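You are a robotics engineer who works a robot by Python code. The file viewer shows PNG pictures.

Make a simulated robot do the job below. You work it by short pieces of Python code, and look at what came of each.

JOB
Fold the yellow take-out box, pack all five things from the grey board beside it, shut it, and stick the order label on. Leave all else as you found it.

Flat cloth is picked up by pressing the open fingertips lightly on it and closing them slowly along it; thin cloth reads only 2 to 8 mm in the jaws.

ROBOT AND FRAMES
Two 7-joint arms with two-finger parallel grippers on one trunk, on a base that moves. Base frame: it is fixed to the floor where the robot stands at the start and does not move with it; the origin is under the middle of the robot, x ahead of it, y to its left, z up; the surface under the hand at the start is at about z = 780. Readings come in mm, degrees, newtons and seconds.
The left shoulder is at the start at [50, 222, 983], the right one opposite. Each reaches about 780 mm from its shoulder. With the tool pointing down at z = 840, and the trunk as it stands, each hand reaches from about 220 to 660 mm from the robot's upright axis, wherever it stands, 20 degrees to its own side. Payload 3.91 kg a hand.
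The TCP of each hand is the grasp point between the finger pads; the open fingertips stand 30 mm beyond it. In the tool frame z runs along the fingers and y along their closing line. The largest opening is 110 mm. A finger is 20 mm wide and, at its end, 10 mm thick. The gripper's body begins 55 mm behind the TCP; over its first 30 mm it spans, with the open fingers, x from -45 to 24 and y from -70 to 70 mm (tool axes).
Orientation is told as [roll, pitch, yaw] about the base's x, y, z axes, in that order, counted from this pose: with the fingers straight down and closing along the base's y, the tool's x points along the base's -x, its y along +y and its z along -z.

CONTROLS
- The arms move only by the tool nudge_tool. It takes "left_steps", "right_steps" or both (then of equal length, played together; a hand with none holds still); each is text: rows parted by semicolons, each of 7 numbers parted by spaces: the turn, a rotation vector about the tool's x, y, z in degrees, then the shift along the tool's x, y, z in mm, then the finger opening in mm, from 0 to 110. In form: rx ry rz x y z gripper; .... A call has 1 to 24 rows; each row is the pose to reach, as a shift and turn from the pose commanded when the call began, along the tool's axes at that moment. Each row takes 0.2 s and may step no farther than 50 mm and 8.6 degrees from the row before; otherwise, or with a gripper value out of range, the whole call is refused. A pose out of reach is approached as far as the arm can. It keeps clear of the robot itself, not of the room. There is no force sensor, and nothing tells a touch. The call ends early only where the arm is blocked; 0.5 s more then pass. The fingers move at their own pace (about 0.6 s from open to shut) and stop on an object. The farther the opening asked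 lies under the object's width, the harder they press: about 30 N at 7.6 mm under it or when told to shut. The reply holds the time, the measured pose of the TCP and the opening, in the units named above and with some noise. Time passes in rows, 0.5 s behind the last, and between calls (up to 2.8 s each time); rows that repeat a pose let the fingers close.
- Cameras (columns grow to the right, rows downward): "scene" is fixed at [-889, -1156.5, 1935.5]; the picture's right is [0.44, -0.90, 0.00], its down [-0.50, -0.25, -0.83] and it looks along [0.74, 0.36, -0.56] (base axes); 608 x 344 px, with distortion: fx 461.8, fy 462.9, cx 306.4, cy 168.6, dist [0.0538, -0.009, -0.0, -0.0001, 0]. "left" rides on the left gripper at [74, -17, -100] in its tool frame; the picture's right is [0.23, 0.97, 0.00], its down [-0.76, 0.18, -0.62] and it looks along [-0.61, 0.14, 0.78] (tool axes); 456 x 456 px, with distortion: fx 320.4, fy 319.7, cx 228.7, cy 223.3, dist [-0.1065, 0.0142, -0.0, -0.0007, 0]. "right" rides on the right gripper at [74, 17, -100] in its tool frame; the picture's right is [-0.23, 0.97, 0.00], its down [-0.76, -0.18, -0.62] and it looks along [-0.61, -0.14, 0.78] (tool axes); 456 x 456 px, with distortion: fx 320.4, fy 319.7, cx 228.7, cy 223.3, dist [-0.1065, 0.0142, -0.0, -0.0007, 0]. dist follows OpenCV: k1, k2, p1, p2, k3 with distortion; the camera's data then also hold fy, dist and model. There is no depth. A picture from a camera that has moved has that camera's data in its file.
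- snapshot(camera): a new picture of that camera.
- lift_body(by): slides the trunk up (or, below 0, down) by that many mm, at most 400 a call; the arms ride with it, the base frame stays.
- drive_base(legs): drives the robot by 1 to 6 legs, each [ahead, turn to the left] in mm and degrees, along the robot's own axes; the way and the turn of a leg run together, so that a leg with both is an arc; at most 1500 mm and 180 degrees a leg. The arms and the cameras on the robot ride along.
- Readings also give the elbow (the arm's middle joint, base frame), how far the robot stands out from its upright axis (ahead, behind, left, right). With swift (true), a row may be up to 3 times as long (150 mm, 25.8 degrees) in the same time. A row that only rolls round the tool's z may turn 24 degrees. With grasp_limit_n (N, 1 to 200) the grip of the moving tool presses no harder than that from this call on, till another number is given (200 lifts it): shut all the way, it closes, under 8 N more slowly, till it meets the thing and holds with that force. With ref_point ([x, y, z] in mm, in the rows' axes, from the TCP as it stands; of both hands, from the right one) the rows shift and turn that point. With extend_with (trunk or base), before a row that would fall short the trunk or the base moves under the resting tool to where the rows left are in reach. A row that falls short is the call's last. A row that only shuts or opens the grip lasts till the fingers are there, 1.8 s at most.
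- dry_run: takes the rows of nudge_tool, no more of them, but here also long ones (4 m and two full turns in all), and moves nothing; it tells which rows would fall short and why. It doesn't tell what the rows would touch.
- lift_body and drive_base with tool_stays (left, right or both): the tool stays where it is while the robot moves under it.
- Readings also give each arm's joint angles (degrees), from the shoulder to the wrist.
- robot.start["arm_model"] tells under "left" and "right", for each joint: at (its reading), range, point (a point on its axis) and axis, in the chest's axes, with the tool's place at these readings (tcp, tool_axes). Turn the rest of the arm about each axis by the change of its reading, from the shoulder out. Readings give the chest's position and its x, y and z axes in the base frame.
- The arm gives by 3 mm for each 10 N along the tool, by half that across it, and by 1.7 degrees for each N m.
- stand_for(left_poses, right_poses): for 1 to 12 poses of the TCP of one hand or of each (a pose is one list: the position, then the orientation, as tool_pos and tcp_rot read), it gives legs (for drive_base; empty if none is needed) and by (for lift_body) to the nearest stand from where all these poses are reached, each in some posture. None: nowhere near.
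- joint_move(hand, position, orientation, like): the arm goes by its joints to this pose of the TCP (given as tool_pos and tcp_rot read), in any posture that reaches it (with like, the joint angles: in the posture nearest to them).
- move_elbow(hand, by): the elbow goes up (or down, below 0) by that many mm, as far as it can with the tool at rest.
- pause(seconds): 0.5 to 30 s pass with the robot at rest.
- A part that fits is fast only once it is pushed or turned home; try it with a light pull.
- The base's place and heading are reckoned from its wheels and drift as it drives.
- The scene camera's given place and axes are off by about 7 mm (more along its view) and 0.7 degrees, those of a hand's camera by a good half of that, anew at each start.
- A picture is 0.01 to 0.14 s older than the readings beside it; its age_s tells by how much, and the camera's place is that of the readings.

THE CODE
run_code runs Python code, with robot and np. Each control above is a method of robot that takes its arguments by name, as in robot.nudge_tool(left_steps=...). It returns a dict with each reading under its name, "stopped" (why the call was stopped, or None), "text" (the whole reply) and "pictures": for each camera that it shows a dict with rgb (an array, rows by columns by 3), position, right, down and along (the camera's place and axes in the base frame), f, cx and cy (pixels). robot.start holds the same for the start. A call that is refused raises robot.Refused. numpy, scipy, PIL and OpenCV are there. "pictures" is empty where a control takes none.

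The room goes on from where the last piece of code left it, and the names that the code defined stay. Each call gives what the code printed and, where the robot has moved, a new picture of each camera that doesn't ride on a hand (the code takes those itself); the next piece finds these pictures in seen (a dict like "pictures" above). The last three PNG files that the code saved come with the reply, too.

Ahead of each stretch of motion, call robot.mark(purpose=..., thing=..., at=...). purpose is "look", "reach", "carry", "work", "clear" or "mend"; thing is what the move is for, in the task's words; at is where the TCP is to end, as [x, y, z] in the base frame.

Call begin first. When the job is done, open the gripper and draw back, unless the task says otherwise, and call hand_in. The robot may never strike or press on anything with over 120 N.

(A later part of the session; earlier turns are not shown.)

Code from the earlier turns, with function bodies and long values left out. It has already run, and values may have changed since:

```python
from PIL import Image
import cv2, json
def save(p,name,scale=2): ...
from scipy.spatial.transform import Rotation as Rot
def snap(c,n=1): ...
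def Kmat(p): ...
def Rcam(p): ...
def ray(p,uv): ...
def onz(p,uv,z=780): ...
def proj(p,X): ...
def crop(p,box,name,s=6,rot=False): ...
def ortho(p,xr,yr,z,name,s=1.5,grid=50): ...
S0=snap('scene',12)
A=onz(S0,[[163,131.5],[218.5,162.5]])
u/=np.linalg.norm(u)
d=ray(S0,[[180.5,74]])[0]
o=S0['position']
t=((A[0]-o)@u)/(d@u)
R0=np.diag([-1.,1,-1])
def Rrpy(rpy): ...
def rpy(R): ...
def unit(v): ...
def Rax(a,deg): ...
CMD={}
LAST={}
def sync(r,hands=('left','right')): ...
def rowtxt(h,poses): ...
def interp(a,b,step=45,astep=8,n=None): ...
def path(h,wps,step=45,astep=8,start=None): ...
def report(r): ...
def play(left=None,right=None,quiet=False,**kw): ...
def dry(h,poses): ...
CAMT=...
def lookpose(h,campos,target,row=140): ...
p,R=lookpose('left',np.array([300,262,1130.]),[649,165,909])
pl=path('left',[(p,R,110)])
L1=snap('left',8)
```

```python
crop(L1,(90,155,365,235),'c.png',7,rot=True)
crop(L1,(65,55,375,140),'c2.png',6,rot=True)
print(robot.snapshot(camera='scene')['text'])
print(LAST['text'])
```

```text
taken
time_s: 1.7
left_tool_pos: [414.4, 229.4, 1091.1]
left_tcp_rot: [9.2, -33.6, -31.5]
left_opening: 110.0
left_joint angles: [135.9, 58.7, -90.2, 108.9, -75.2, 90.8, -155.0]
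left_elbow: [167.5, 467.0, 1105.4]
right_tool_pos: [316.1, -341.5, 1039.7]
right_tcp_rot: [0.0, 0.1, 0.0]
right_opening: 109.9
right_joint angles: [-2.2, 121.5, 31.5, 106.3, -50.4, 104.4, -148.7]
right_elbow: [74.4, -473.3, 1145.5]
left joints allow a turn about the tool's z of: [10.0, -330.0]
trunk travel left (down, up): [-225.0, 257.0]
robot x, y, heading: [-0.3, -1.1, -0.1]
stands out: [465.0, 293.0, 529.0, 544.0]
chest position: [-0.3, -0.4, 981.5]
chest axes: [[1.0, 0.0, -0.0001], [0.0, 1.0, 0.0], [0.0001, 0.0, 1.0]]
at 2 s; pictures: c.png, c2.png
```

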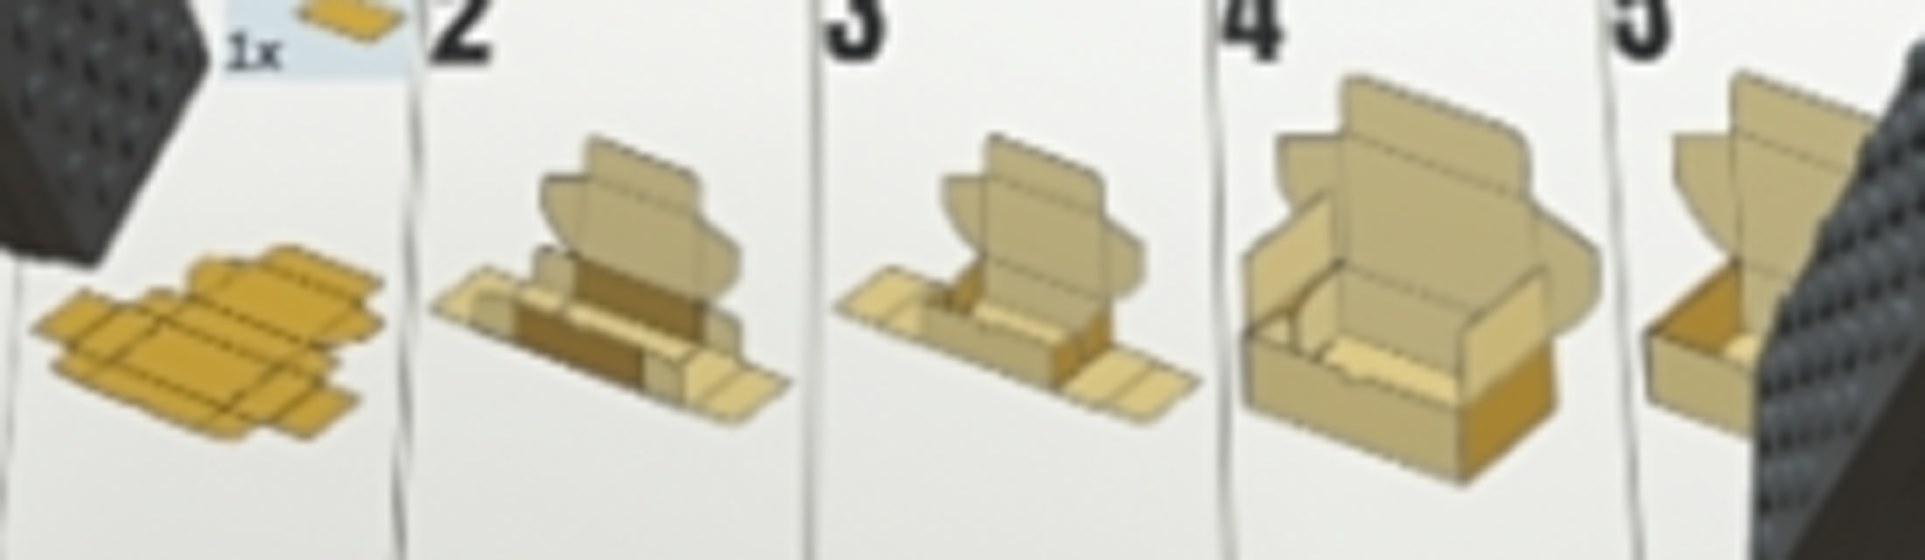

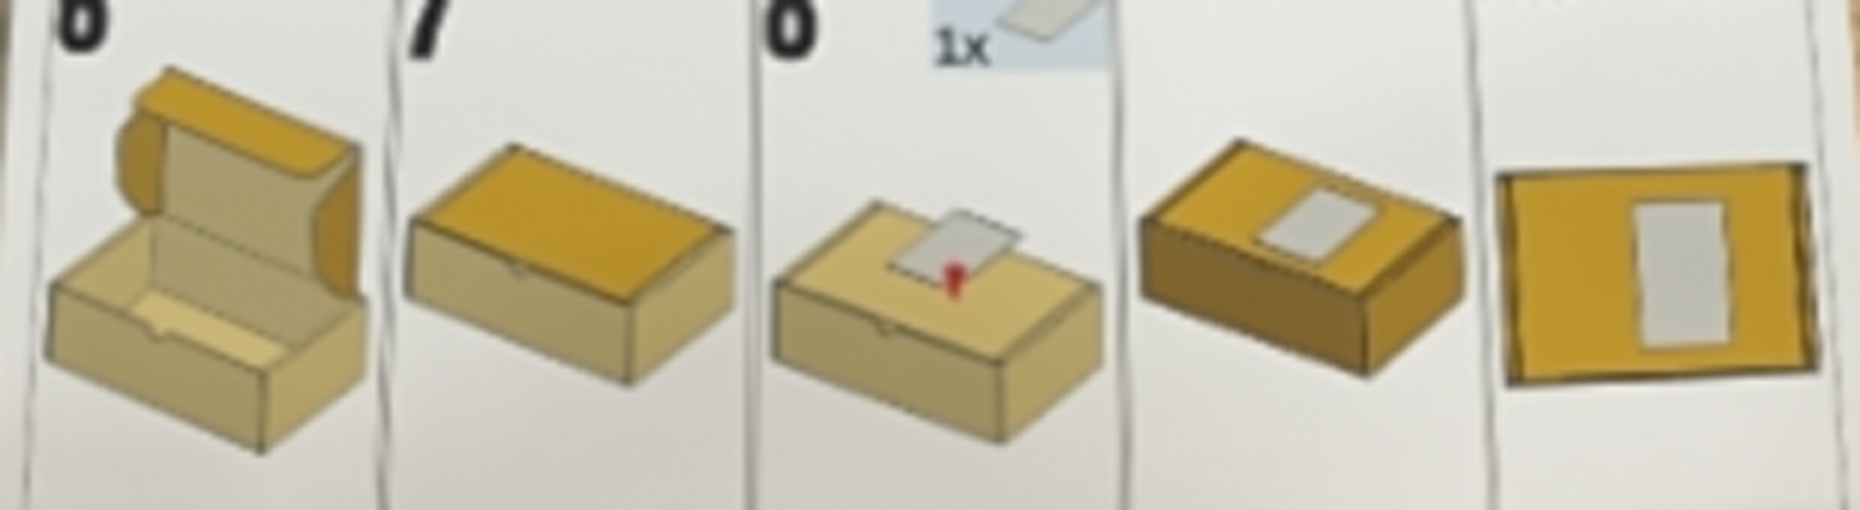

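```python
AM=robot.start['arm_model']
from scipy.optimize import least_squares
def fk(h,q,full=False):
    m=AM[h]; R=np.eye(3); t=np.zeros(3); pts=[]; axs=[]
    for i in range(7):
        a=unit(m['axis'][i]); p=np.array(m['point'][i]); pts.append(R@p+t); axs.append(R@a)
        Ri=Rot.from_rotvec(a*np.radians(q[i]-m['at'][i])).as_matrix()
        t=R@(p-Ri@p)+t; R=R@Ri
    P=R@np.array(m['tcp'])+t; RR=R@np.array(m['tool_axes']).T
    return (P,RR,pts,axs) if full else (P,RR)
for h in ('left','right'):
    P_,R_=fk(h,LAST[h+'_joint angles']); print(P_+LAST['chest position'],rpy(R_))
    P_,R_,pts,axs=fk(h,[0]*7,True); print(np.round(P_),np.round(R_,2)); print(np.round(pts),np.round(axs,2))
def ony(p,uv,y):
    d=ray(p,uv); o=np.asarray(p['position'],float); return o+d*((y-o[1])/d[:,1])[:,None]
for y in (-180,-220,-260): print(y,ony(S0,[[198.5,286.5],[204,284],[141,295]],y).round())
print(onz(S0,[[139.5,144],[230,196],[425,316],[460,338]]))
```

```text
[ 413.19841083  228.58592168 1091.30879517] [  9.17156707 -33.63223046 -31.62405072]
[  50.  222. -776.] [[-1.  0. -0.]
 [ 0.  1. -0.]
 [ 0. -0. -1.]]
[[  50.  158.    0.]
 [  50.  222.    0.]
 [  50.  222.  -89.]
 [  70.  222. -298.]
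 [  50.  222. -390.]
 [  50.  222. -586.]
 [  50.  222. -641.]] [[ 0. -1.  0.]
 [ 1.  0. -0.]
 [ 0. -0.  1.]
 [-0. -1.  0.]
 [-0. -0.  1.]
 [-0. -1.  0.]
 [ 0.  0.  1.]]
[ 316.96029399 -341.25760056 1039.28583126] [ 0.04775774 -0.01756457 -0.11613891]
[  50. -222. -776.] [[-1.  0. -0.]
 [ 0.  1. -0.]
 [ 0. -0. -1.]]
[[  50. -158.    0.]
 [  50. -222.    0.]
 [  50. -222.  -89.]
 [  70. -222. -298.]
 [  50. -222. -390.]
 [  50. -222. -586.]
 [  50. -222. -641.]] [[ 0. -1.  0.]
 [-1.  0.  0.]
 [-0. -0. -1.]
 [-0. -1.  0.]
 [-0. -0. -1.]
 [-0. -1.  0.]
 [-0. -0. -1.]]
-180 [[  97. -180.  464.]
 [ 131. -180.  446.]
 [-171. -180.  694.]]
-220 [[  57. -220.  525.]
 [  89. -220.  507.]
 [-200. -220.  745.]]
-260 [[  16. -260.  585.]
 [  47. -260.  568.]
 [-229. -260.  796.]]
[[  486.47176089   411.25506954   780.        ]
 [  331.6182812   -210.56738715   780.        ]
 [   93.33386643 -1075.19257137   780.        ]
 [   62.65189362 -1183.28090533   780.        ]]
at 2 s; pictures: none, as the robot has not moved
```

```python
def simlegs(legs,st=(0,0,0)):
    x,y,th=st; th=np.radians(th)
    for d,t in legs:
        t=np.radians(t)
        if abs(t)<1e-6: x+=d*np.cos(th); y+=d*np.sin(th)
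        else: x+=d/t*(np.sin(th+t)-np.sin(th)); y-=d/t*(np.cos(th+t)-np.cos(th))
        th+=t
    return np.array([x,y,np.degrees(th)])
tg=np.array([-136,-623,-18.])
f=lambda v:[[0,v[0]],[v[1],0],[180,v[2]]]
s=least_squares(lambda v:simlegs(f(v),LAST['robot x, y, heading'])-tg,[-113,520,95]); legs=np.round(f(s.x),1).tolist(); print(legs)
robot.mark(purpose='reach',thing='yellow take-out box',at=[60,-1045,1040])
r=robot.drive_base(legs=legs); LAST.update(r); sync(r); print(r['text'])
R1=snap('right',4); L1=snap('left',4)
crop(R1,(0,0,456,330),'r.png',3,rot=True); crop(L1,(0,0,456,330),'l.png',3,rot=True)
```

```text
[[0.0, -112.9], [517.3, 0.0], [180.0, 95.0]]
time_s: 16.0
left_tool_pos: [18.7, -930.0, 1090.9]
left_tcp_rot: [9.2, -33.6, -120.8]
left_opening: 110.0
left_joint angles: [135.8, 58.8, -90.1, 109.0, -75.3, 90.9, -155.0]
left_elbow: [254.2, -685.5, 1103.4]
right_tool_pos: [-552.3, -839.0, 1039.6]
right_tcp_rot: [0.0, -0.3, -89.4]
right_opening: 109.9
right_joint angles: [-1.8, 121.2, 31.5, 106.7, -50.6, 104.4, -148.4]
right_elbow: [-684.8, -596.8, 1144.4]
trunk travel left (down, up): [-224.0, 259.0]
robot x, y, heading: [-215.9, -518.2, -89.3]
stands out: [465.0, 293.0, 529.0, 545.0]
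chest position: [-214.9, -519.4, 981.6]
chest axes: [[0.0112, -0.9999, 0.0], [0.9999, 0.0112, 0.0], [0.0, 0.0, 1.0]]
stopped in leg 3: the robot was blocked (the scanner: something stands in an arm's way); the commanded pose is now the measured one
at 16 s; pictures: scene, r.png, l.png
```

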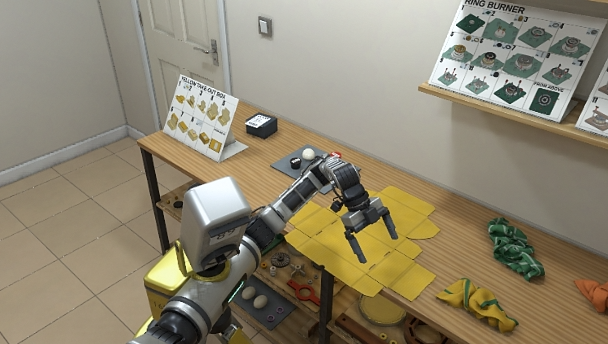

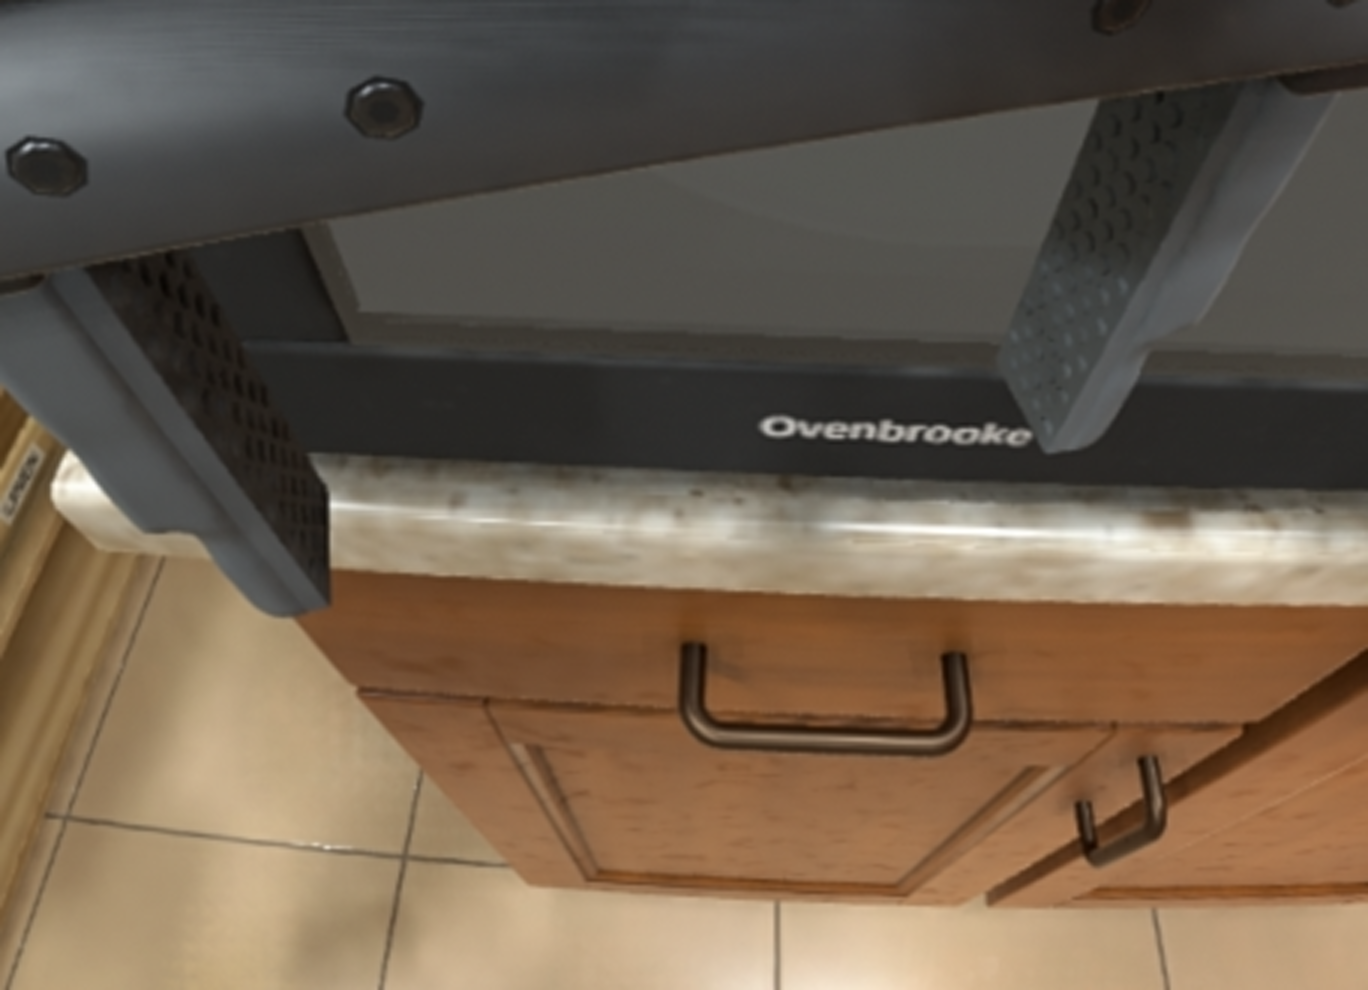

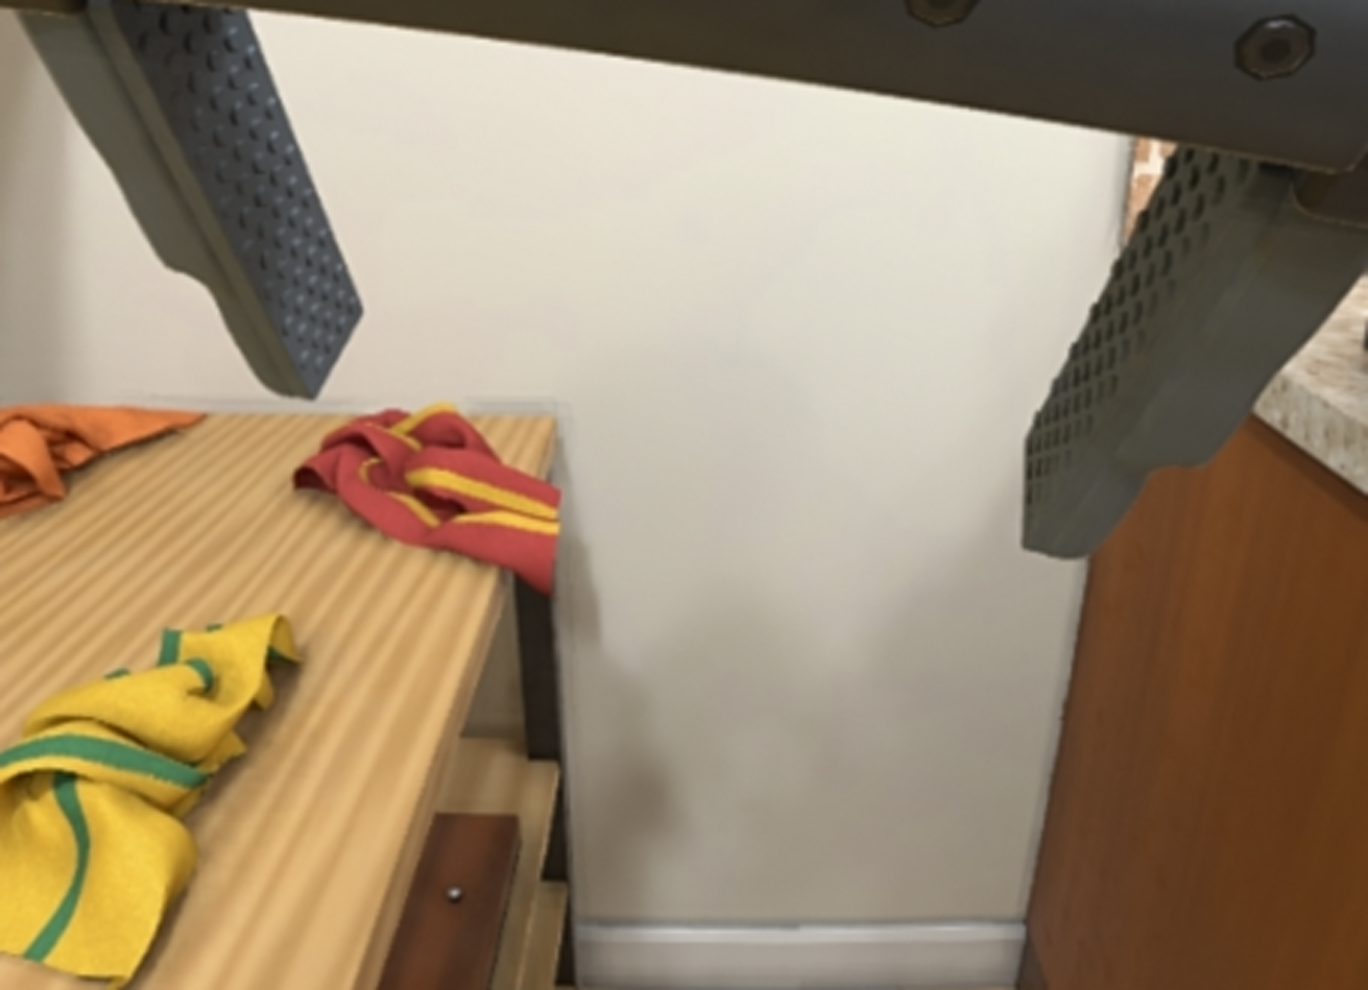

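```python
def up(pts,s=3,box=(0,0,456,330)):  # from pixel in rotated, enlarged crop to raw pixel
    a=np.asarray(pts,float).reshape(-1,2); return np.c_[box[2]-(a[:,0]+.5)/s-.5,box[3]-(a[:,1]+.5)/s-.5]
nT=np.array([np.cos(np.radians(14.5)),-np.sin(np.radians(14.5)),0]); tT=np.array([-nT[1],nT[0],0])
def room(X): X=np.asarray(X,float).reshape(-1,3); return np.c_[X@nT,X@tT,X[:,2]].round()
print('cam R',room(R1['position']),'cam L',room(L1['position']))
for z in (0,100): print('cab bottom',z,room(onz(R1,up([[530,885],[980,903]]),z)))
for z in (860,900,930): print('counter edge',z,room(onz(R1,up([[60,480],[400,500],[1300,540]]),z)),'mw',room(onz(R1,up([[400,455],[1300,490]]),z)))
print('cab side floor',room(onz(L1,up([[1040,985]]),0)))
for z in (860,900,930): print('counter side',z,room(onz(L1,up([[1280,370],[1365,420]]),z)))
print('table edge',room(onz(L1,up([[370,960],[500,590]]),780)))
print('robot',room([-215.9,-518.2,0]),'target',room([-136,-623,0]),'rhand',room(LAST['right_tool_pos']),'relb',room(LAST['right_elbow']),'box',room([292,-762,780]))
```

```text
cam R [[-327. -874. 1139.]] cam L [[ 252. -776. 1132.]]
cab bottom 0 [[ -163. -1011.     0.]
 [ -640. -1005.     0.]]
cab bottom 100 [[-178. -999.  100.]
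 [-612. -993.  100.]]
counter edge 860 [[ -110. -1020.   860.]
 [ -231. -1019.   860.]
 [ -526. -1011.   860.]] mw [[ -227. -1036.   860.]
 [ -533. -1030.   860.]]
counter edge 900 [[-141. -999.  900.]
 [-245. -998.  900.]
 [-498. -991.  900.]] mw [[ -242. -1013.   900.]
 [ -504. -1007.   900.]]
counter edge 930 [[-164. -983.  930.]
 [-255. -982.  930.]
 [-476. -977.  930.]] mw [[-252. -995.  930.]
 [-481. -991.  930.]]
cab side floor [[ -200. -1603.     0.]]
counter side 860 [[ -261. -1505.   860.]
 [ -261. -1395.   860.]]
counter side 900 [[ -185. -1398.   900.]
 [ -186. -1304.   900.]]
counter side 930 [[ -129. -1317.   930.]
 [ -129. -1236.   930.]]
table edge [[  376. -1049.   780.]
 [  367. -1322.   780.]]
robot [[ -79. -556.    0.]] target [[  24. -637.    0.]] rhand [[-325. -951. 1040.]] relb [[-514. -749. 1144.]] box [[ 473. -665.  780.]]
at 16 s; pictures: none, as the robot has not moved
```

```python
def mk(h):
    P,R,pts,axs=fk(h,[0]*7,True); return np.array(pts),np.array(axs),P,R
ZM={h:mk(h) for h in AM}
def rod(a,t):
    K=np.array([[0,-a[2],a[1]],[a[2],0,-a[0]],[-a[1],a[0],0]]); return np.eye(3)+np.sin(t)*K+(1-np.cos(t))*K@K
def fkq(h,q):
    p0,a0,P,RR=ZM[h]; R=np.eye(3); t=np.zeros(3); pts=[]; axs=[]
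    for i in range(7):
        pts.append(R@p0[i]+t); axs.append(R@a0[i]); Ri=rod(a0[i],np.radians(q[i])); t=R@(p0[i]-Ri@p0[i])+t; R=R@Ri
    return R@P+t,R@RR,np.array(pts),np.array(axs)
LIM=np.array(AM['left']['range'])
def ik(h,p,R,q0,w=0.02,it=60,pull=None):
    q=np.array(q0,float); ref=np.array(q0 if pull is None else pull,float)
    for k in range(it):
        P,RR,pts,axs=fkq(h,q)
        e=np.r_[(p-P)/200,Rot.from_matrix(R@RR.T).as_rotvec()]
        J=np.r_[np.cross(axs,P-pts).T/200,axs.T]
        free=np.ones(7)
        for rep in range(3):
            Jf=J*free; Ji=Jf.T@np.linalg.inv(Jf@Jf.T+1e-4*np.eye(6))
            dq=Ji@e+(np.eye(7)-Ji@Jf)@(np.radians(ref-q)*free)*(0.2 if k<it-10 else 0)
            bad=((q<=LIM[:,0]+3)&(dq<0))|((q>=LIM[:,1]-3)&(dq>0))
            if not bad.any(): break
            free[bad]=0
        dq*=min(1,0.3/(np.abs(dq).max()+1e-9)); q=np.clip(q+np.degrees(dq),LIM[:,0]+3,LIM[:,1]-3)
    P,RR,pts,axs=fkq(h,q)
    return q,np.linalg.norm(p-P),np.degrees(np.linalg.norm(Rot.from_matrix(R@RR.T).as_rotvec())),pts[3]
for h,s in (('left',1),('right',-1)):
  for pos,pit in (((340,170,1000),-10),((350,150,1000),-20),((380,130,990),-20)):
    p=np.array([pos[0],s*pos[1],pos[2]-1132.])
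    for q0 in ([10,20,0,90,0,-90,0],[30,45,-20,90,40,-80,0]):
        q,e,a,el=ik(h,p,Rrpy([0,pit,0]),q0); print(h,pos,pit,q.round(),round(e,1),round(a,1),el.round())
```

```text
left (340, 170, 1000) -10 [  70.   47.  -55.  134.   83. -112.   79.] 0.0 0.0 [256. 429. -61.]
left (340, 170, 1000) -10 [  70.   47.  -55.  134.   83. -112.   79.] 0.0 0.0 [256. 429. -61.]
left (350, 150, 1000) -20 [  70.   43.  -57.  137.   72. -112.   82.] 0.0 0.0 [268. 414. -69.]
left (350, 150, 1000) -20 [  70.   43.  -57.  137.   72. -112.   82.] 0.0 0.0 [268. 414. -69.]
left (380, 130, 990) -20 [  68.   38.  -58.  130.   66. -112.   78.] 0.0 0.0 [282. 391. -82.]
left (380, 130, 990) -20 [  68.   38.  -58.  130.   66. -112.   78.] 0.0 0.0 [282. 391. -82.]
right (340, 170, 1000) -10 [  70.   47.  -55.  134.   83. -112.   79.] 0.0 0.0 [ 256. -429.  -61.]
right (340, 170, 1000) -10 [  70.   47.  -55.  134.   83. -112.   79.] 0.0 0.0 [ 256. -429.  -61.]
right (350, 150, 1000) -20 [  70.   43.  -57.  137.   72. -112.   82.] 0.0 0.0 [ 268. -414.  -68.]
right (350, 150, 1000) -20 [  70.   43.  -57.  137.   72. -112.   82.] 0.0 0.0 [ 268. -414.  -68.]
right (380, 130, 990) -20 [  68.   38.  -58.  130.   66. -112.   78.] 0.0 0.0 [ 282. -391.  -82.]
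right (380, 130, 990) -20 [  68.   38.  -58.  130.   66. -112.   78.] 0.0 0.0 [ 282. -391.  -82.]
at 16 s; pictures: none, as the robot has not moved
```

```python
for zc in (1132,1180):
  for pos,pit,yaw in (((400,-130,950),-45,0),((420,-150,930),-40,0),((420,-150,960),-55,0),((400,-150,900),-25,0),((440,-150,950),-40,10)):
    p=np.array([pos[0],pos[1],pos[2]-zc])
    q,e,a,el=ik('right',p,Rrpy([0,pit,yaw]),[10,10,0,90,0,-90,0]); print(zc,pos,pit,q.round(),round(e,1),round(a,1),el.round(),np.hypot(*el[:2]).round())
```

```text
1132 (400, -130, 950) -45 [  10.   -5.  -22.  140.  -17. -107.   11.] 0.0 0.0 [ 118. -189. -289.] 223.0
1132 (420, -150, 930) -40 [  12.   -3.  -16.  134.  -11. -108.    9.] 0.0 0.0 [ 130. -199. -286.] 237.0
1132 (420, -150, 960) -55 [  6.  -2. -19. 141. -15. -93.  10.] 0.0 0.0 [ 100. -206. -294.] 229.0
1132 (400, -150, 900) -25 [   9.  -20.   -7.  130.  -23. -112.   -8.] 4.8 2.0 [ 114. -118. -272.] 164.0
1132 (440, -150, 950) -40 [  19.   -1.  -11.  132.    1. -110.    3.] 0.0 0.0 [ 164. -212. -276.] 268.0
1180 (400, -130, 950) -45 [  0.  -3. -22. 137. -17. -95.  13.] 0.0 0.0 [  71. -200. -297.] 212.0
1180 (420, -150, 930) -40 [  4.  -2. -16. 131. -11. -96.  10.] 0.0 0.0 [  89. -206. -295.] 224.0
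1180 (420, -150, 960) -55 [ -3.  -1. -18. 137. -16. -81.  12.] 0.0 0.0 [  54. -213. -298.] 220.0
1180 (400, -150, 900) -25 [   7.   -3.  -14.  127.   -8. -109.   10.] 0.0 0.0 [ 104. -199. -293.] 225.0
1180 (440, -150, 950) -40 [ 10.   0. -12. 129.   1. -99.   3.] 0.0 0.0 [ 122. -220. -289.] 252.0
at 16 s; pictures: none, as the robot has not moved
```

```python
def body(r=None):
    r=r or LAST; return np.array(r['chest position'],float),np.array(r['chest axes'],float).T
robot.mark(purpose='mend',thing='clear the counter on the way to the box')
r=robot.drive_base(legs=[[-200,0]]); LAST.update(r); sync(r); print(r['stopped'],r['robot x, y, heading'])
if not r['stopped']:
    r=robot.lift_body(by=200); LAST.update(r); sync(r); print(r['stopped'],r['chest position'])
    c,B=body()
    for h,s in (('right',-1),('left',1)):
        pb=np.array([420,s*170,940-c[2]]); Rb=Rrpy([0,-38,0])
        q,e,a,el=ik(h,pb,Rb,[10,10,0,90,0,-90,0],pull=[10,15,0,90,0,-90,0]); print(q.round(),e,a)
        robot.mark(purpose='reach',thing='yellow take-out box',at=(c+B@pb).tolist())
        try:
            r=robot.joint_move(hand=h,position=(c+B@pb).tolist(),orientation=rpy(B@Rb).tolist(),like=q.tolist()); LAST.update(r); sync(r); print(r['text'])
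        except robot.Refused as ex: print('refused',ex); break
```

```text
None [-213.6, -317.3, -89.2]
None [-217.2, -317.0, 1181.2]
[   7.    1.  -13.  132.   -6. -101.   10.] 2.3437142008433856e-13 9.8597455697661e-15
time_s: 26.4
left_tool_pos: [18.9, -728.4, 1291.7]
left_tcp_rot: [9.1, -33.6, -120.8]
left_opening: 110.0
left_joint angles: [135.6, 58.9, -89.9, 109.0, -75.4, 91.0, -155.0]
left_elbow: [252.0, -479.4, 1302.3]
right_tool_pos: [-380.8, -738.7, 939.4]
right_tcp_rot: [-0.3, -38.0, -88.9]
right_opening: 109.9
right_joint angles: [17.6, 28.7, -30.5, 132.2, 12.3, -99.3, 41.0]
right_elbow: [-570.4, -468.5, 933.1]
trunk travel left (down, up): [-424.0, 59.0]
robot x, y, heading: [-218.5, -315.9, -89.2]
stands out: [465.0, 293.0, 529.0, 426.0]
chest position: [-217.1, -316.9, 1181.7]
chest axes: [[0.0137, -0.9999, 0.0], [0.9999, 0.0137, 0.0], [0.0, 0.0, 1.0]]
[   7.    1.  -13.  132.   -6. -101.   10.] 1.302446348448666e-13 1.1322685523992848e-14
time_s: 31.8
left_tool_pos: [-40.5, -733.7, 939.3]
left_tcp_rot: [0.0, -38.2, -89.5]
left_opening: 110.0
left_joint angles: [17.1, 28.5, -29.9, 132.3, 12.2, -99.0, 40.7]
left_elbow: [141.0, -459.2, 931.8]
right_tool_pos: [-380.7, -738.7, 939.4]
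right_tcp_rot: [-0.3, -38.0, -88.9]
right_opening: 109.9
right_joint angles: [17.6, 28.7, -30.5, 132.2, 12.3, -99.2, 41.0]
right_elbow: [-570.4, -468.5, 933.1]
trunk travel left (down, up): [-424.0, 59.0]
robot x, y, heading: [-218.5, -315.9, -89.2]
stands out: [446.0, 293.0, 425.0, 426.0]
chest position: [-216.2, -317.5, 1182.9]
chest axes: [[0.0137, -0.9999, 0.0], [0.9999, 0.0137, 0.0], [0.0, 0.0, 1.0]]
at 32 s; pictures: scene
```

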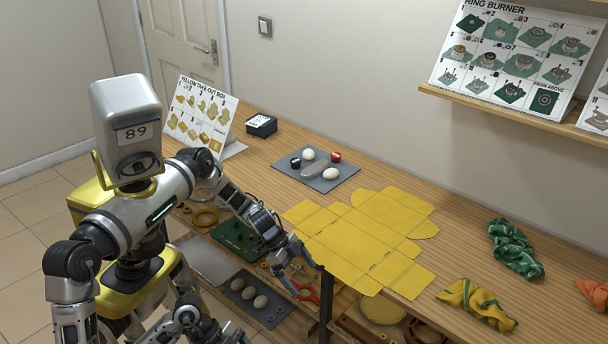

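```python
robot.mark(purpose='reach',thing='yellow take-out box')
r=robot.move_elbow(hand='right',by=-35); LAST.update(r); sync(r); print(r['right_elbow'],r['stands out'],r['stopped'])
c,B=body(); eb=B.T@(np.array(r['right_elbow'])-c); print(eb)
tg=np.r_[(30*nT-632*tT)[:2],-18.]
st=LAST['robot x, y, heading']
f=lambda v:[[60,v[0]],[v[1],0],[50,v[2]]]
s=least_squares(lambda v:simlegs(f(v),st)-tg,[20,200,50]); legs=np.round(f(s.x),1).tolist(); print(tg,legs)
# clearance of the elbow to the counter corner along the way
cur=np.array(st); mn=1e9
for d,t in legs:
    for k in np.linspace(0,1,11):
        x=simlegs([[d*k,t*k]],cur); e=room(np.r_[x[:2],0]+Rax([0,0,1],x[2])@eb)[0]
        mn=min(mn,np.hypot(max(0,e[0]+160),max(0,e[1]+990)))
    cur=simlegs([[d,t]],cur)
print('elbow clearance',mn)
if mn>85:
    r=robot.drive_base(legs=legs); LAST.update(r); sync(r); print(r['text'])
    R1=snap('right',4); L1=snap('left',4)
    crop(R1,(0,0,456,330),'r.png',3,rot=True); crop(L1,(0,0,456,330),'l.png',3,rot=True)
```

```text
[-507.9, -443.0, 899.6] [447.0, 293.0, 425.0, 354.0] None
[ 121.48979 -293.43357 -283.05836]
[-129.19573335 -619.38070884  -18.        ] [[60.0, 12.5], [214.7, 0.0], [50.0, 58.7]]
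elbow clearance 87.20665112249179
time_s: 37.9
left_tool_pos: [322.7, -585.3, 939.5]
left_tcp_rot: [-0.1, -38.0, -16.8]
left_opening: 110.0
left_joint angles: [17.3, 28.3, -29.9, 132.3, 12.1, -99.3, 40.8]
left_elbow: [114.9, -328.6, 932.1]
right_tool_pos: [223.8, -908.7, 939.9]
right_tcp_rot: [-0.3, -38.0, -16.6]
right_opening: 109.9
right_joint angles: [10.8, 15.2, -20.6, 132.1, 3.3, -101.4, 25.5]
right_elbow: [-97.6, -943.0, 899.1]
trunk travel left (down, up): [-424.0, 59.0]
robot x, y, heading: [-127.5, -626.6, -17.0]
stands out: [446.0, 293.0, 424.0, 355.0]
chest position: [-127.1, -625.8, 1181.1]
chest axes: [[0.9565, -0.2919, 0.0], [0.2919, 0.9565, -0.0001], [0.0, 0.0001, 1.0]]
at 38 s; pictures: scene, r.png, l.png
```

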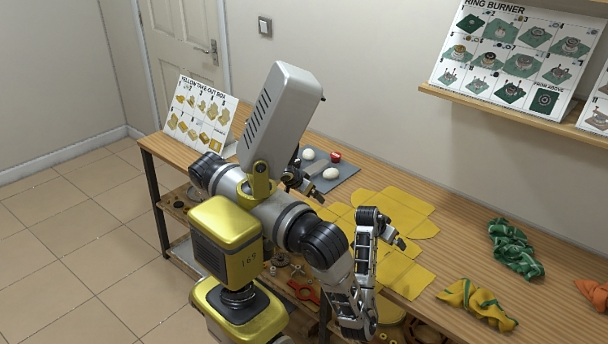

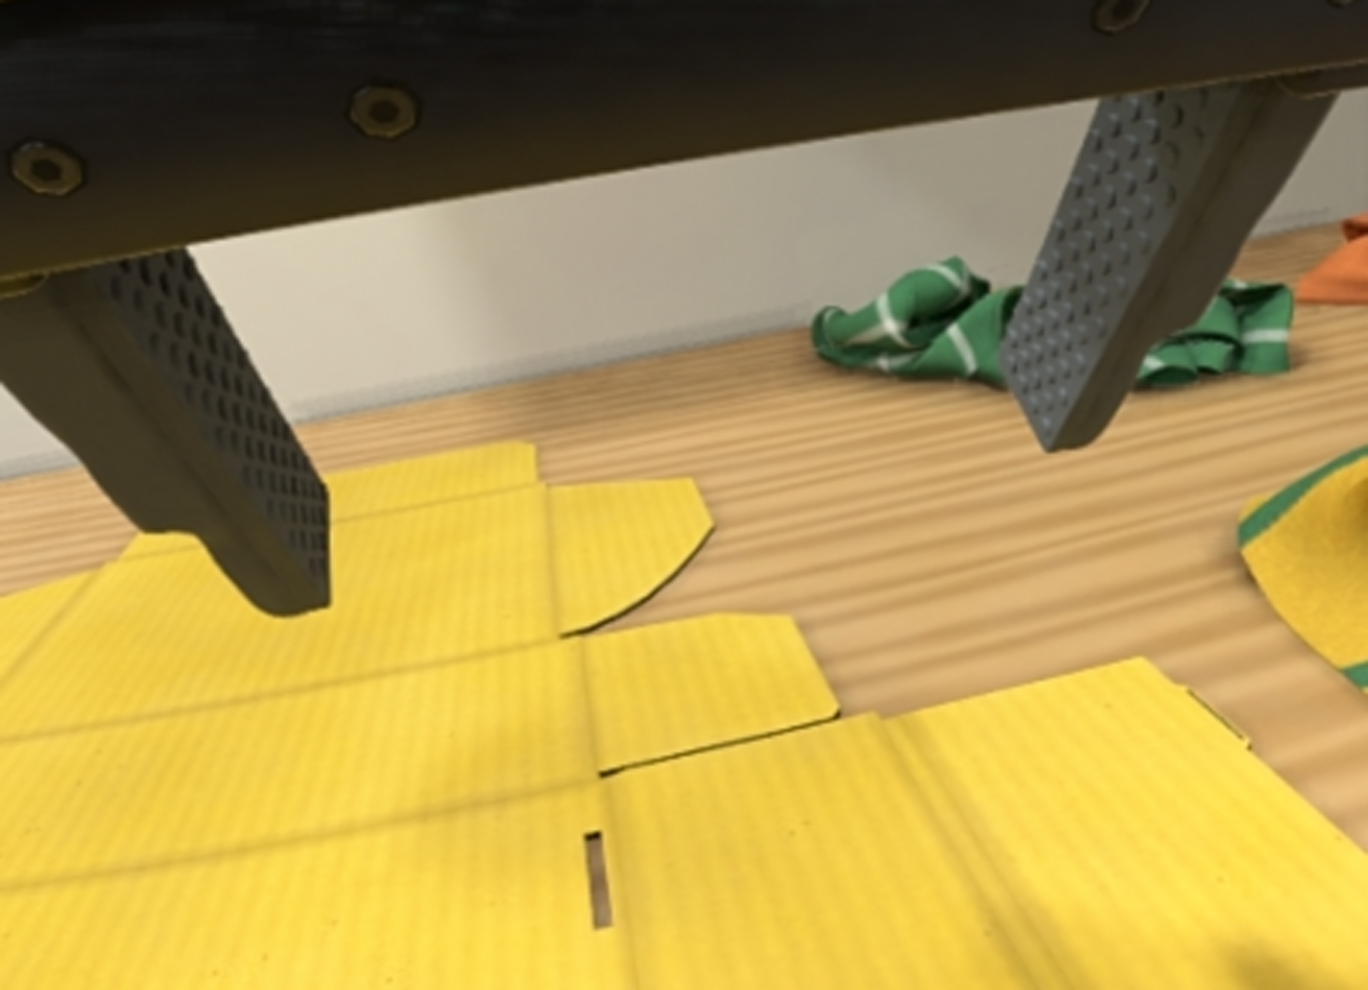

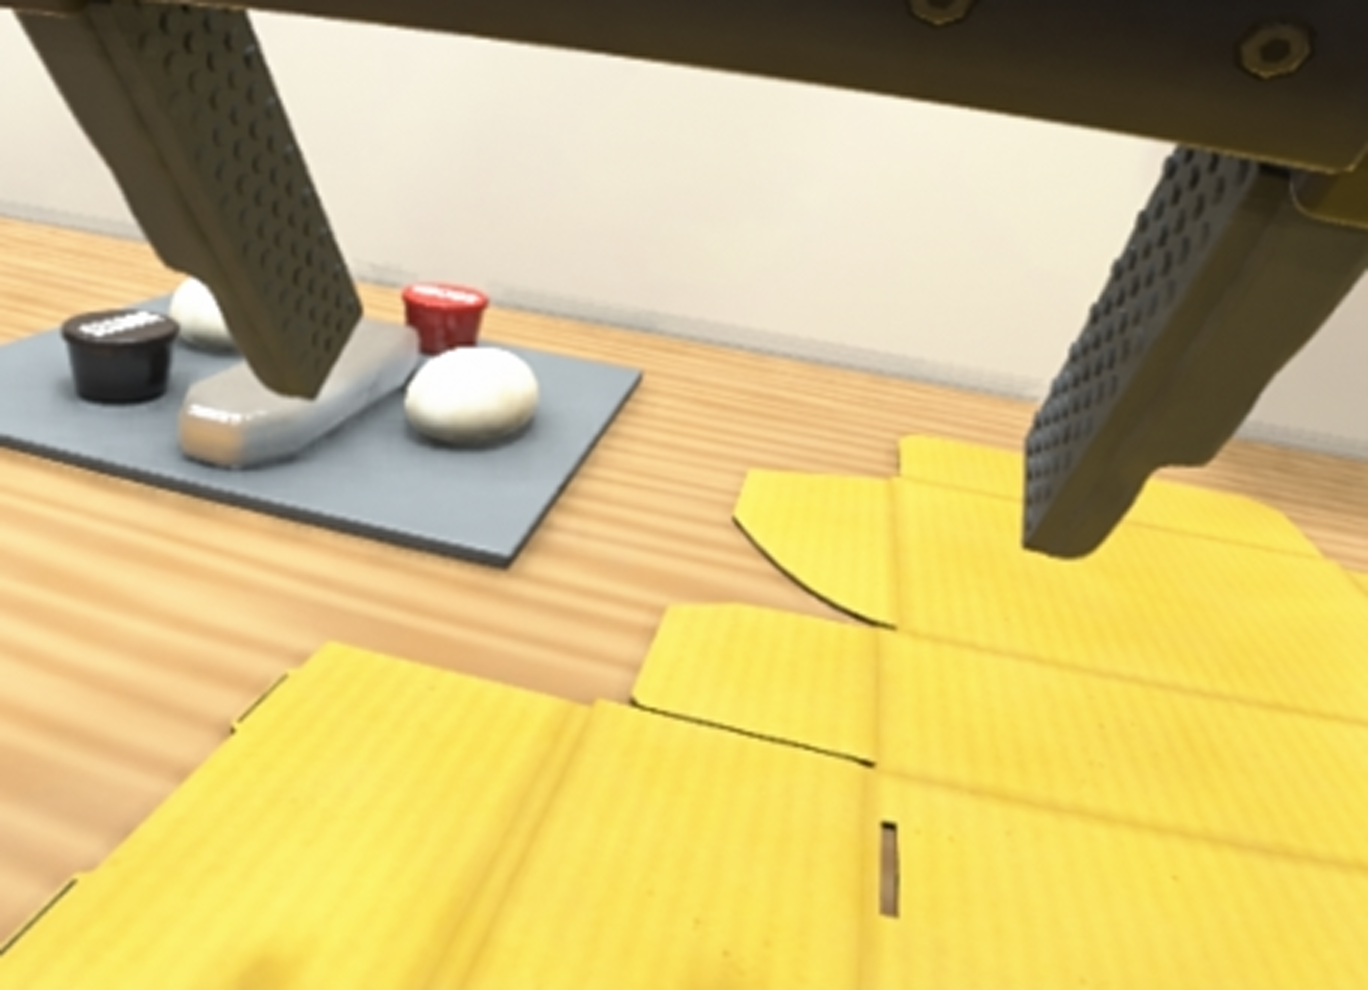

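```python
FR={'o':np.array([292,-762,780.]),'th':-18.}
def FB(): return Rax([0,0,1],FR['th'])
def W(p): return FR['o']+np.asarray(p,float)@FB().T
def Bx(P): return (np.asarray(P,float)-FR['o'])@FB()
def orthoB(p,ur,vr,w,name=None,s=2,grid=50):
    us=np.arange(ur[1],ur[0],-1/s); vs=np.arange(vr[1],vr[0],-1/s)
    V,U=np.meshgrid(vs,us)
    uv=proj(p,W(np.c_[U.ravel(),V.ravel(),np.full(U.size,w)])).astype(np.float32)
    a=cv2.remap(np.clip(p['rgb'],0,255).astype(np.uint8),uv[:,0].reshape(U.shape),uv[:,1].reshape(U.shape),cv2.INTER_CUBIC)
    if grid:
        for x in range(int(np.ceil(ur[0]/grid))*grid,ur[1],grid):
            r=int((ur[1]-x)*s); cv2.putText(a,str(x),(2,r),0,0.45,(0,0,255),1)
            for y in range(int(np.ceil(vr[0]/grid))*grid,vr[1],grid):
                cv2.drawMarker(a,(int((vr[1]-y)*s),r),(0,0,255),cv2.MARKER_CROSS,6,1)
        for y in range(int(np.ceil(vr[0]/grid))*grid,vr[1],grid):
            cv2.putText(a,str(y),(int((vr[1]-y)*s)-15,12),0,0.45,(0,0,255),1)
    if name: Image.fromarray(a).save(name)
    return a
orthoB(R1,(-80,420),(-350,350),3,'r.png'); orthoB(L1,(-80,420),(-350,350),3,'l.png'); orthoB(S0,(-180,420),(-350,350),3,'s.png')
print(Bx(R1['position']),Bx(L1['position']))
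```

```text
[-139.27530809 -146.40395677  194.4       ] [-145.5584812  159.0020709  195.9      ]
at 38 s; pictures: r.png, l.png, s.png
```

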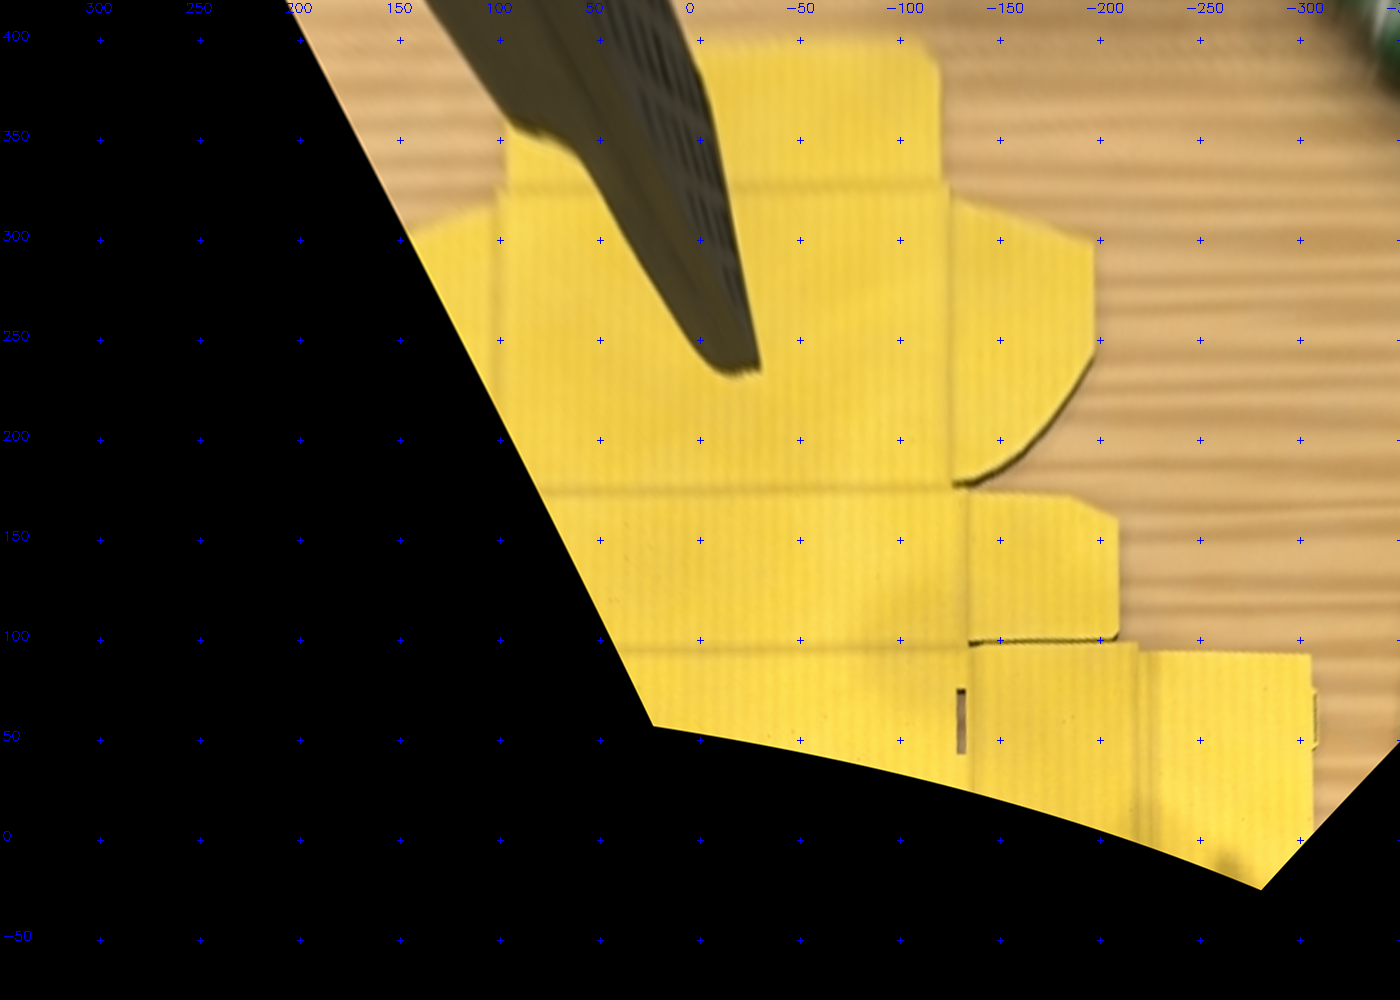

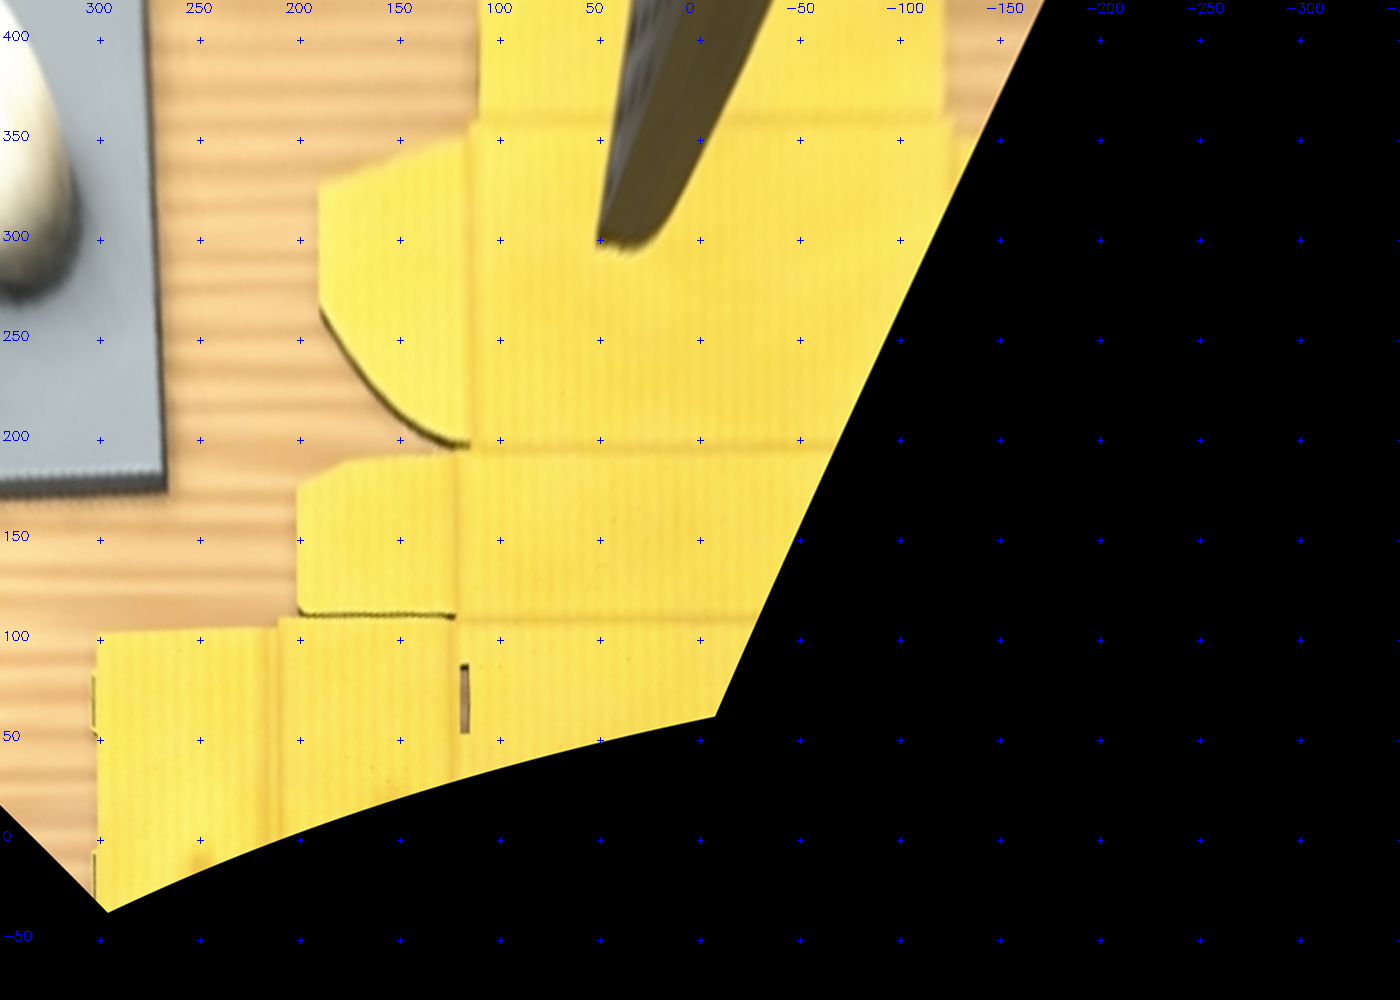

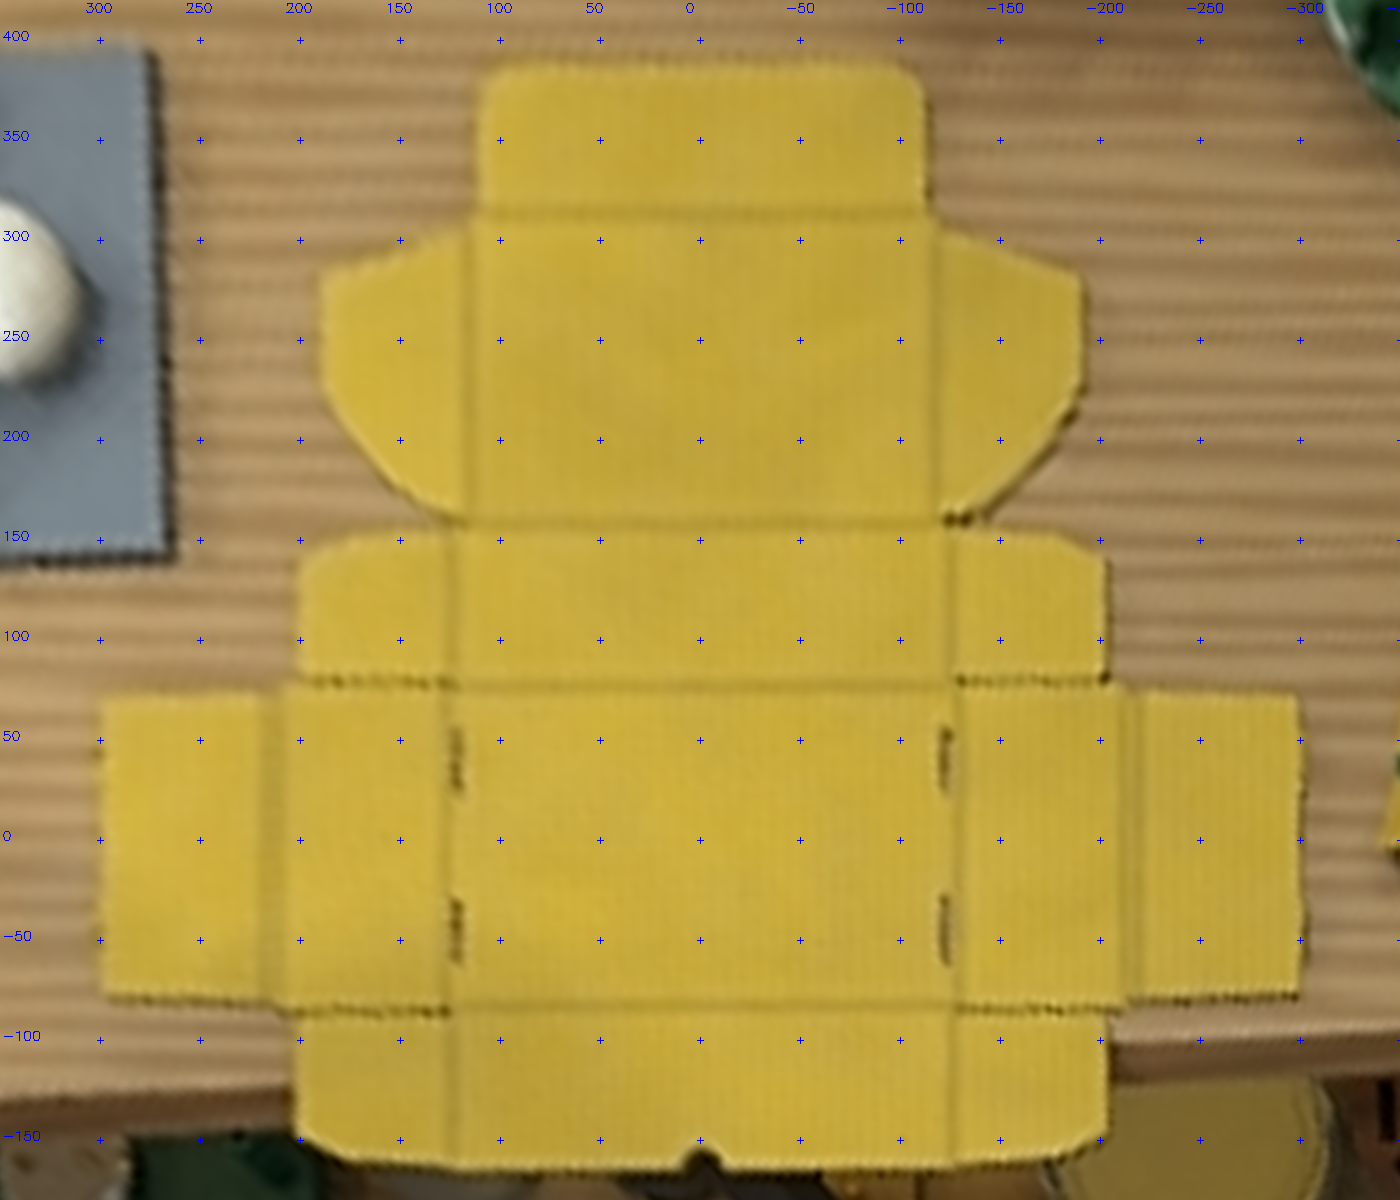

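```python
def snapH(h,n=4):
    p=snap(h,n); p['hand']=h
    p['tp']=np.array(LAST[h+'_tool_pos'],float); p['tR']=Rrpy(LAST[h+'_tcp_rot']); p['open']=LAST[h+'_opening']; return p
for p,h in ((L1,'left'),(R1,'right')):
    p['hand']=h; p['tp']=np.array(LAST[h+'_tool_pos'],float); p['tR']=Rrpy(LAST[h+'_tcp_rot']); p['open']=LAST[h+'_opening']
    print(h,(p['position']-p['tp'])@p['tR'],(Rcam(p)@p['tR']).round(4))
    pts=np.array([[10,55,30],[-10,55,30],[10,-55,30],[-10,-55,30.]])
    uv=proj(p,p['tp']+pts@p['tR'].T); print(np.c_[(456-uv[:,0]-.5)*3-.5,(330-uv[:,1]-.5)*3-.5].round())
def tiles(p,cs,name,half=16,s=10,cols=5):
    T=[]
    a=np.clip(p['rgb'],0,255).astype(np.uint8)
    for i,c in enumerate(cs):
        M=np.array([[-1/s,0,c[0]+half],[0,-1/s,c[1]+half]])
        t=cv2.warpAffine(a,M,(2*half*s,2*half*s),flags=cv2.INTER_CUBIC|cv2.WARP_INVERSE_MAP)
        t=(255*(t/255.)**0.7).astype(np.uint8)
        cv2.drawMarker(t,(half*s,half*s),(255,0,0),cv2.MARKER_CROSS,14,1); cv2.putText(t,str(i),(4,16),0,0.6,(255,0,0),2); T.append(t)
    while len(T)%cols: T.append(np.zeros_like(T[0]))
    Image.fromarray(np.vstack([np.hstack(T[i:i+cols]) for i in range(0,len(T),cols)])).save(name)
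fl=up([[313,398],[362,312],[1023,545],[1026,445]]); fr=up([[330,605],[328,487],[1048,450],[1000,358]])
tiles(L1,fl,'l.png',cols=4); tiles(R1,fr,'r.png',cols=4)
```

```text
left [  72.55661254  -16.1956199  -102.85159149] [[ 2.284e-01  9.736e-01 -7.000e-04]
 [-7.606e-01  1.780e-01 -6.243e-01]
 [-6.077e-01  1.432e-01  7.812e-01]]
[[ 338.  459.]
 [ 388.  361.]
 [1039.  608.]
 [1041.  490.]]
right [  72.81946724   16.58505414 -100.76215147] [[-2.273e-01  9.739e-01  2.000e-04]
 [-7.618e-01 -1.776e-01 -6.231e-01]
 [-6.066e-01 -1.417e-01  7.822e-01]]
[[ 321.  598.]
 [ 319.  479.]
 [1028.  449.]
 [ 978.  351.]]
at 38 s; pictures: l.png, r.png
```

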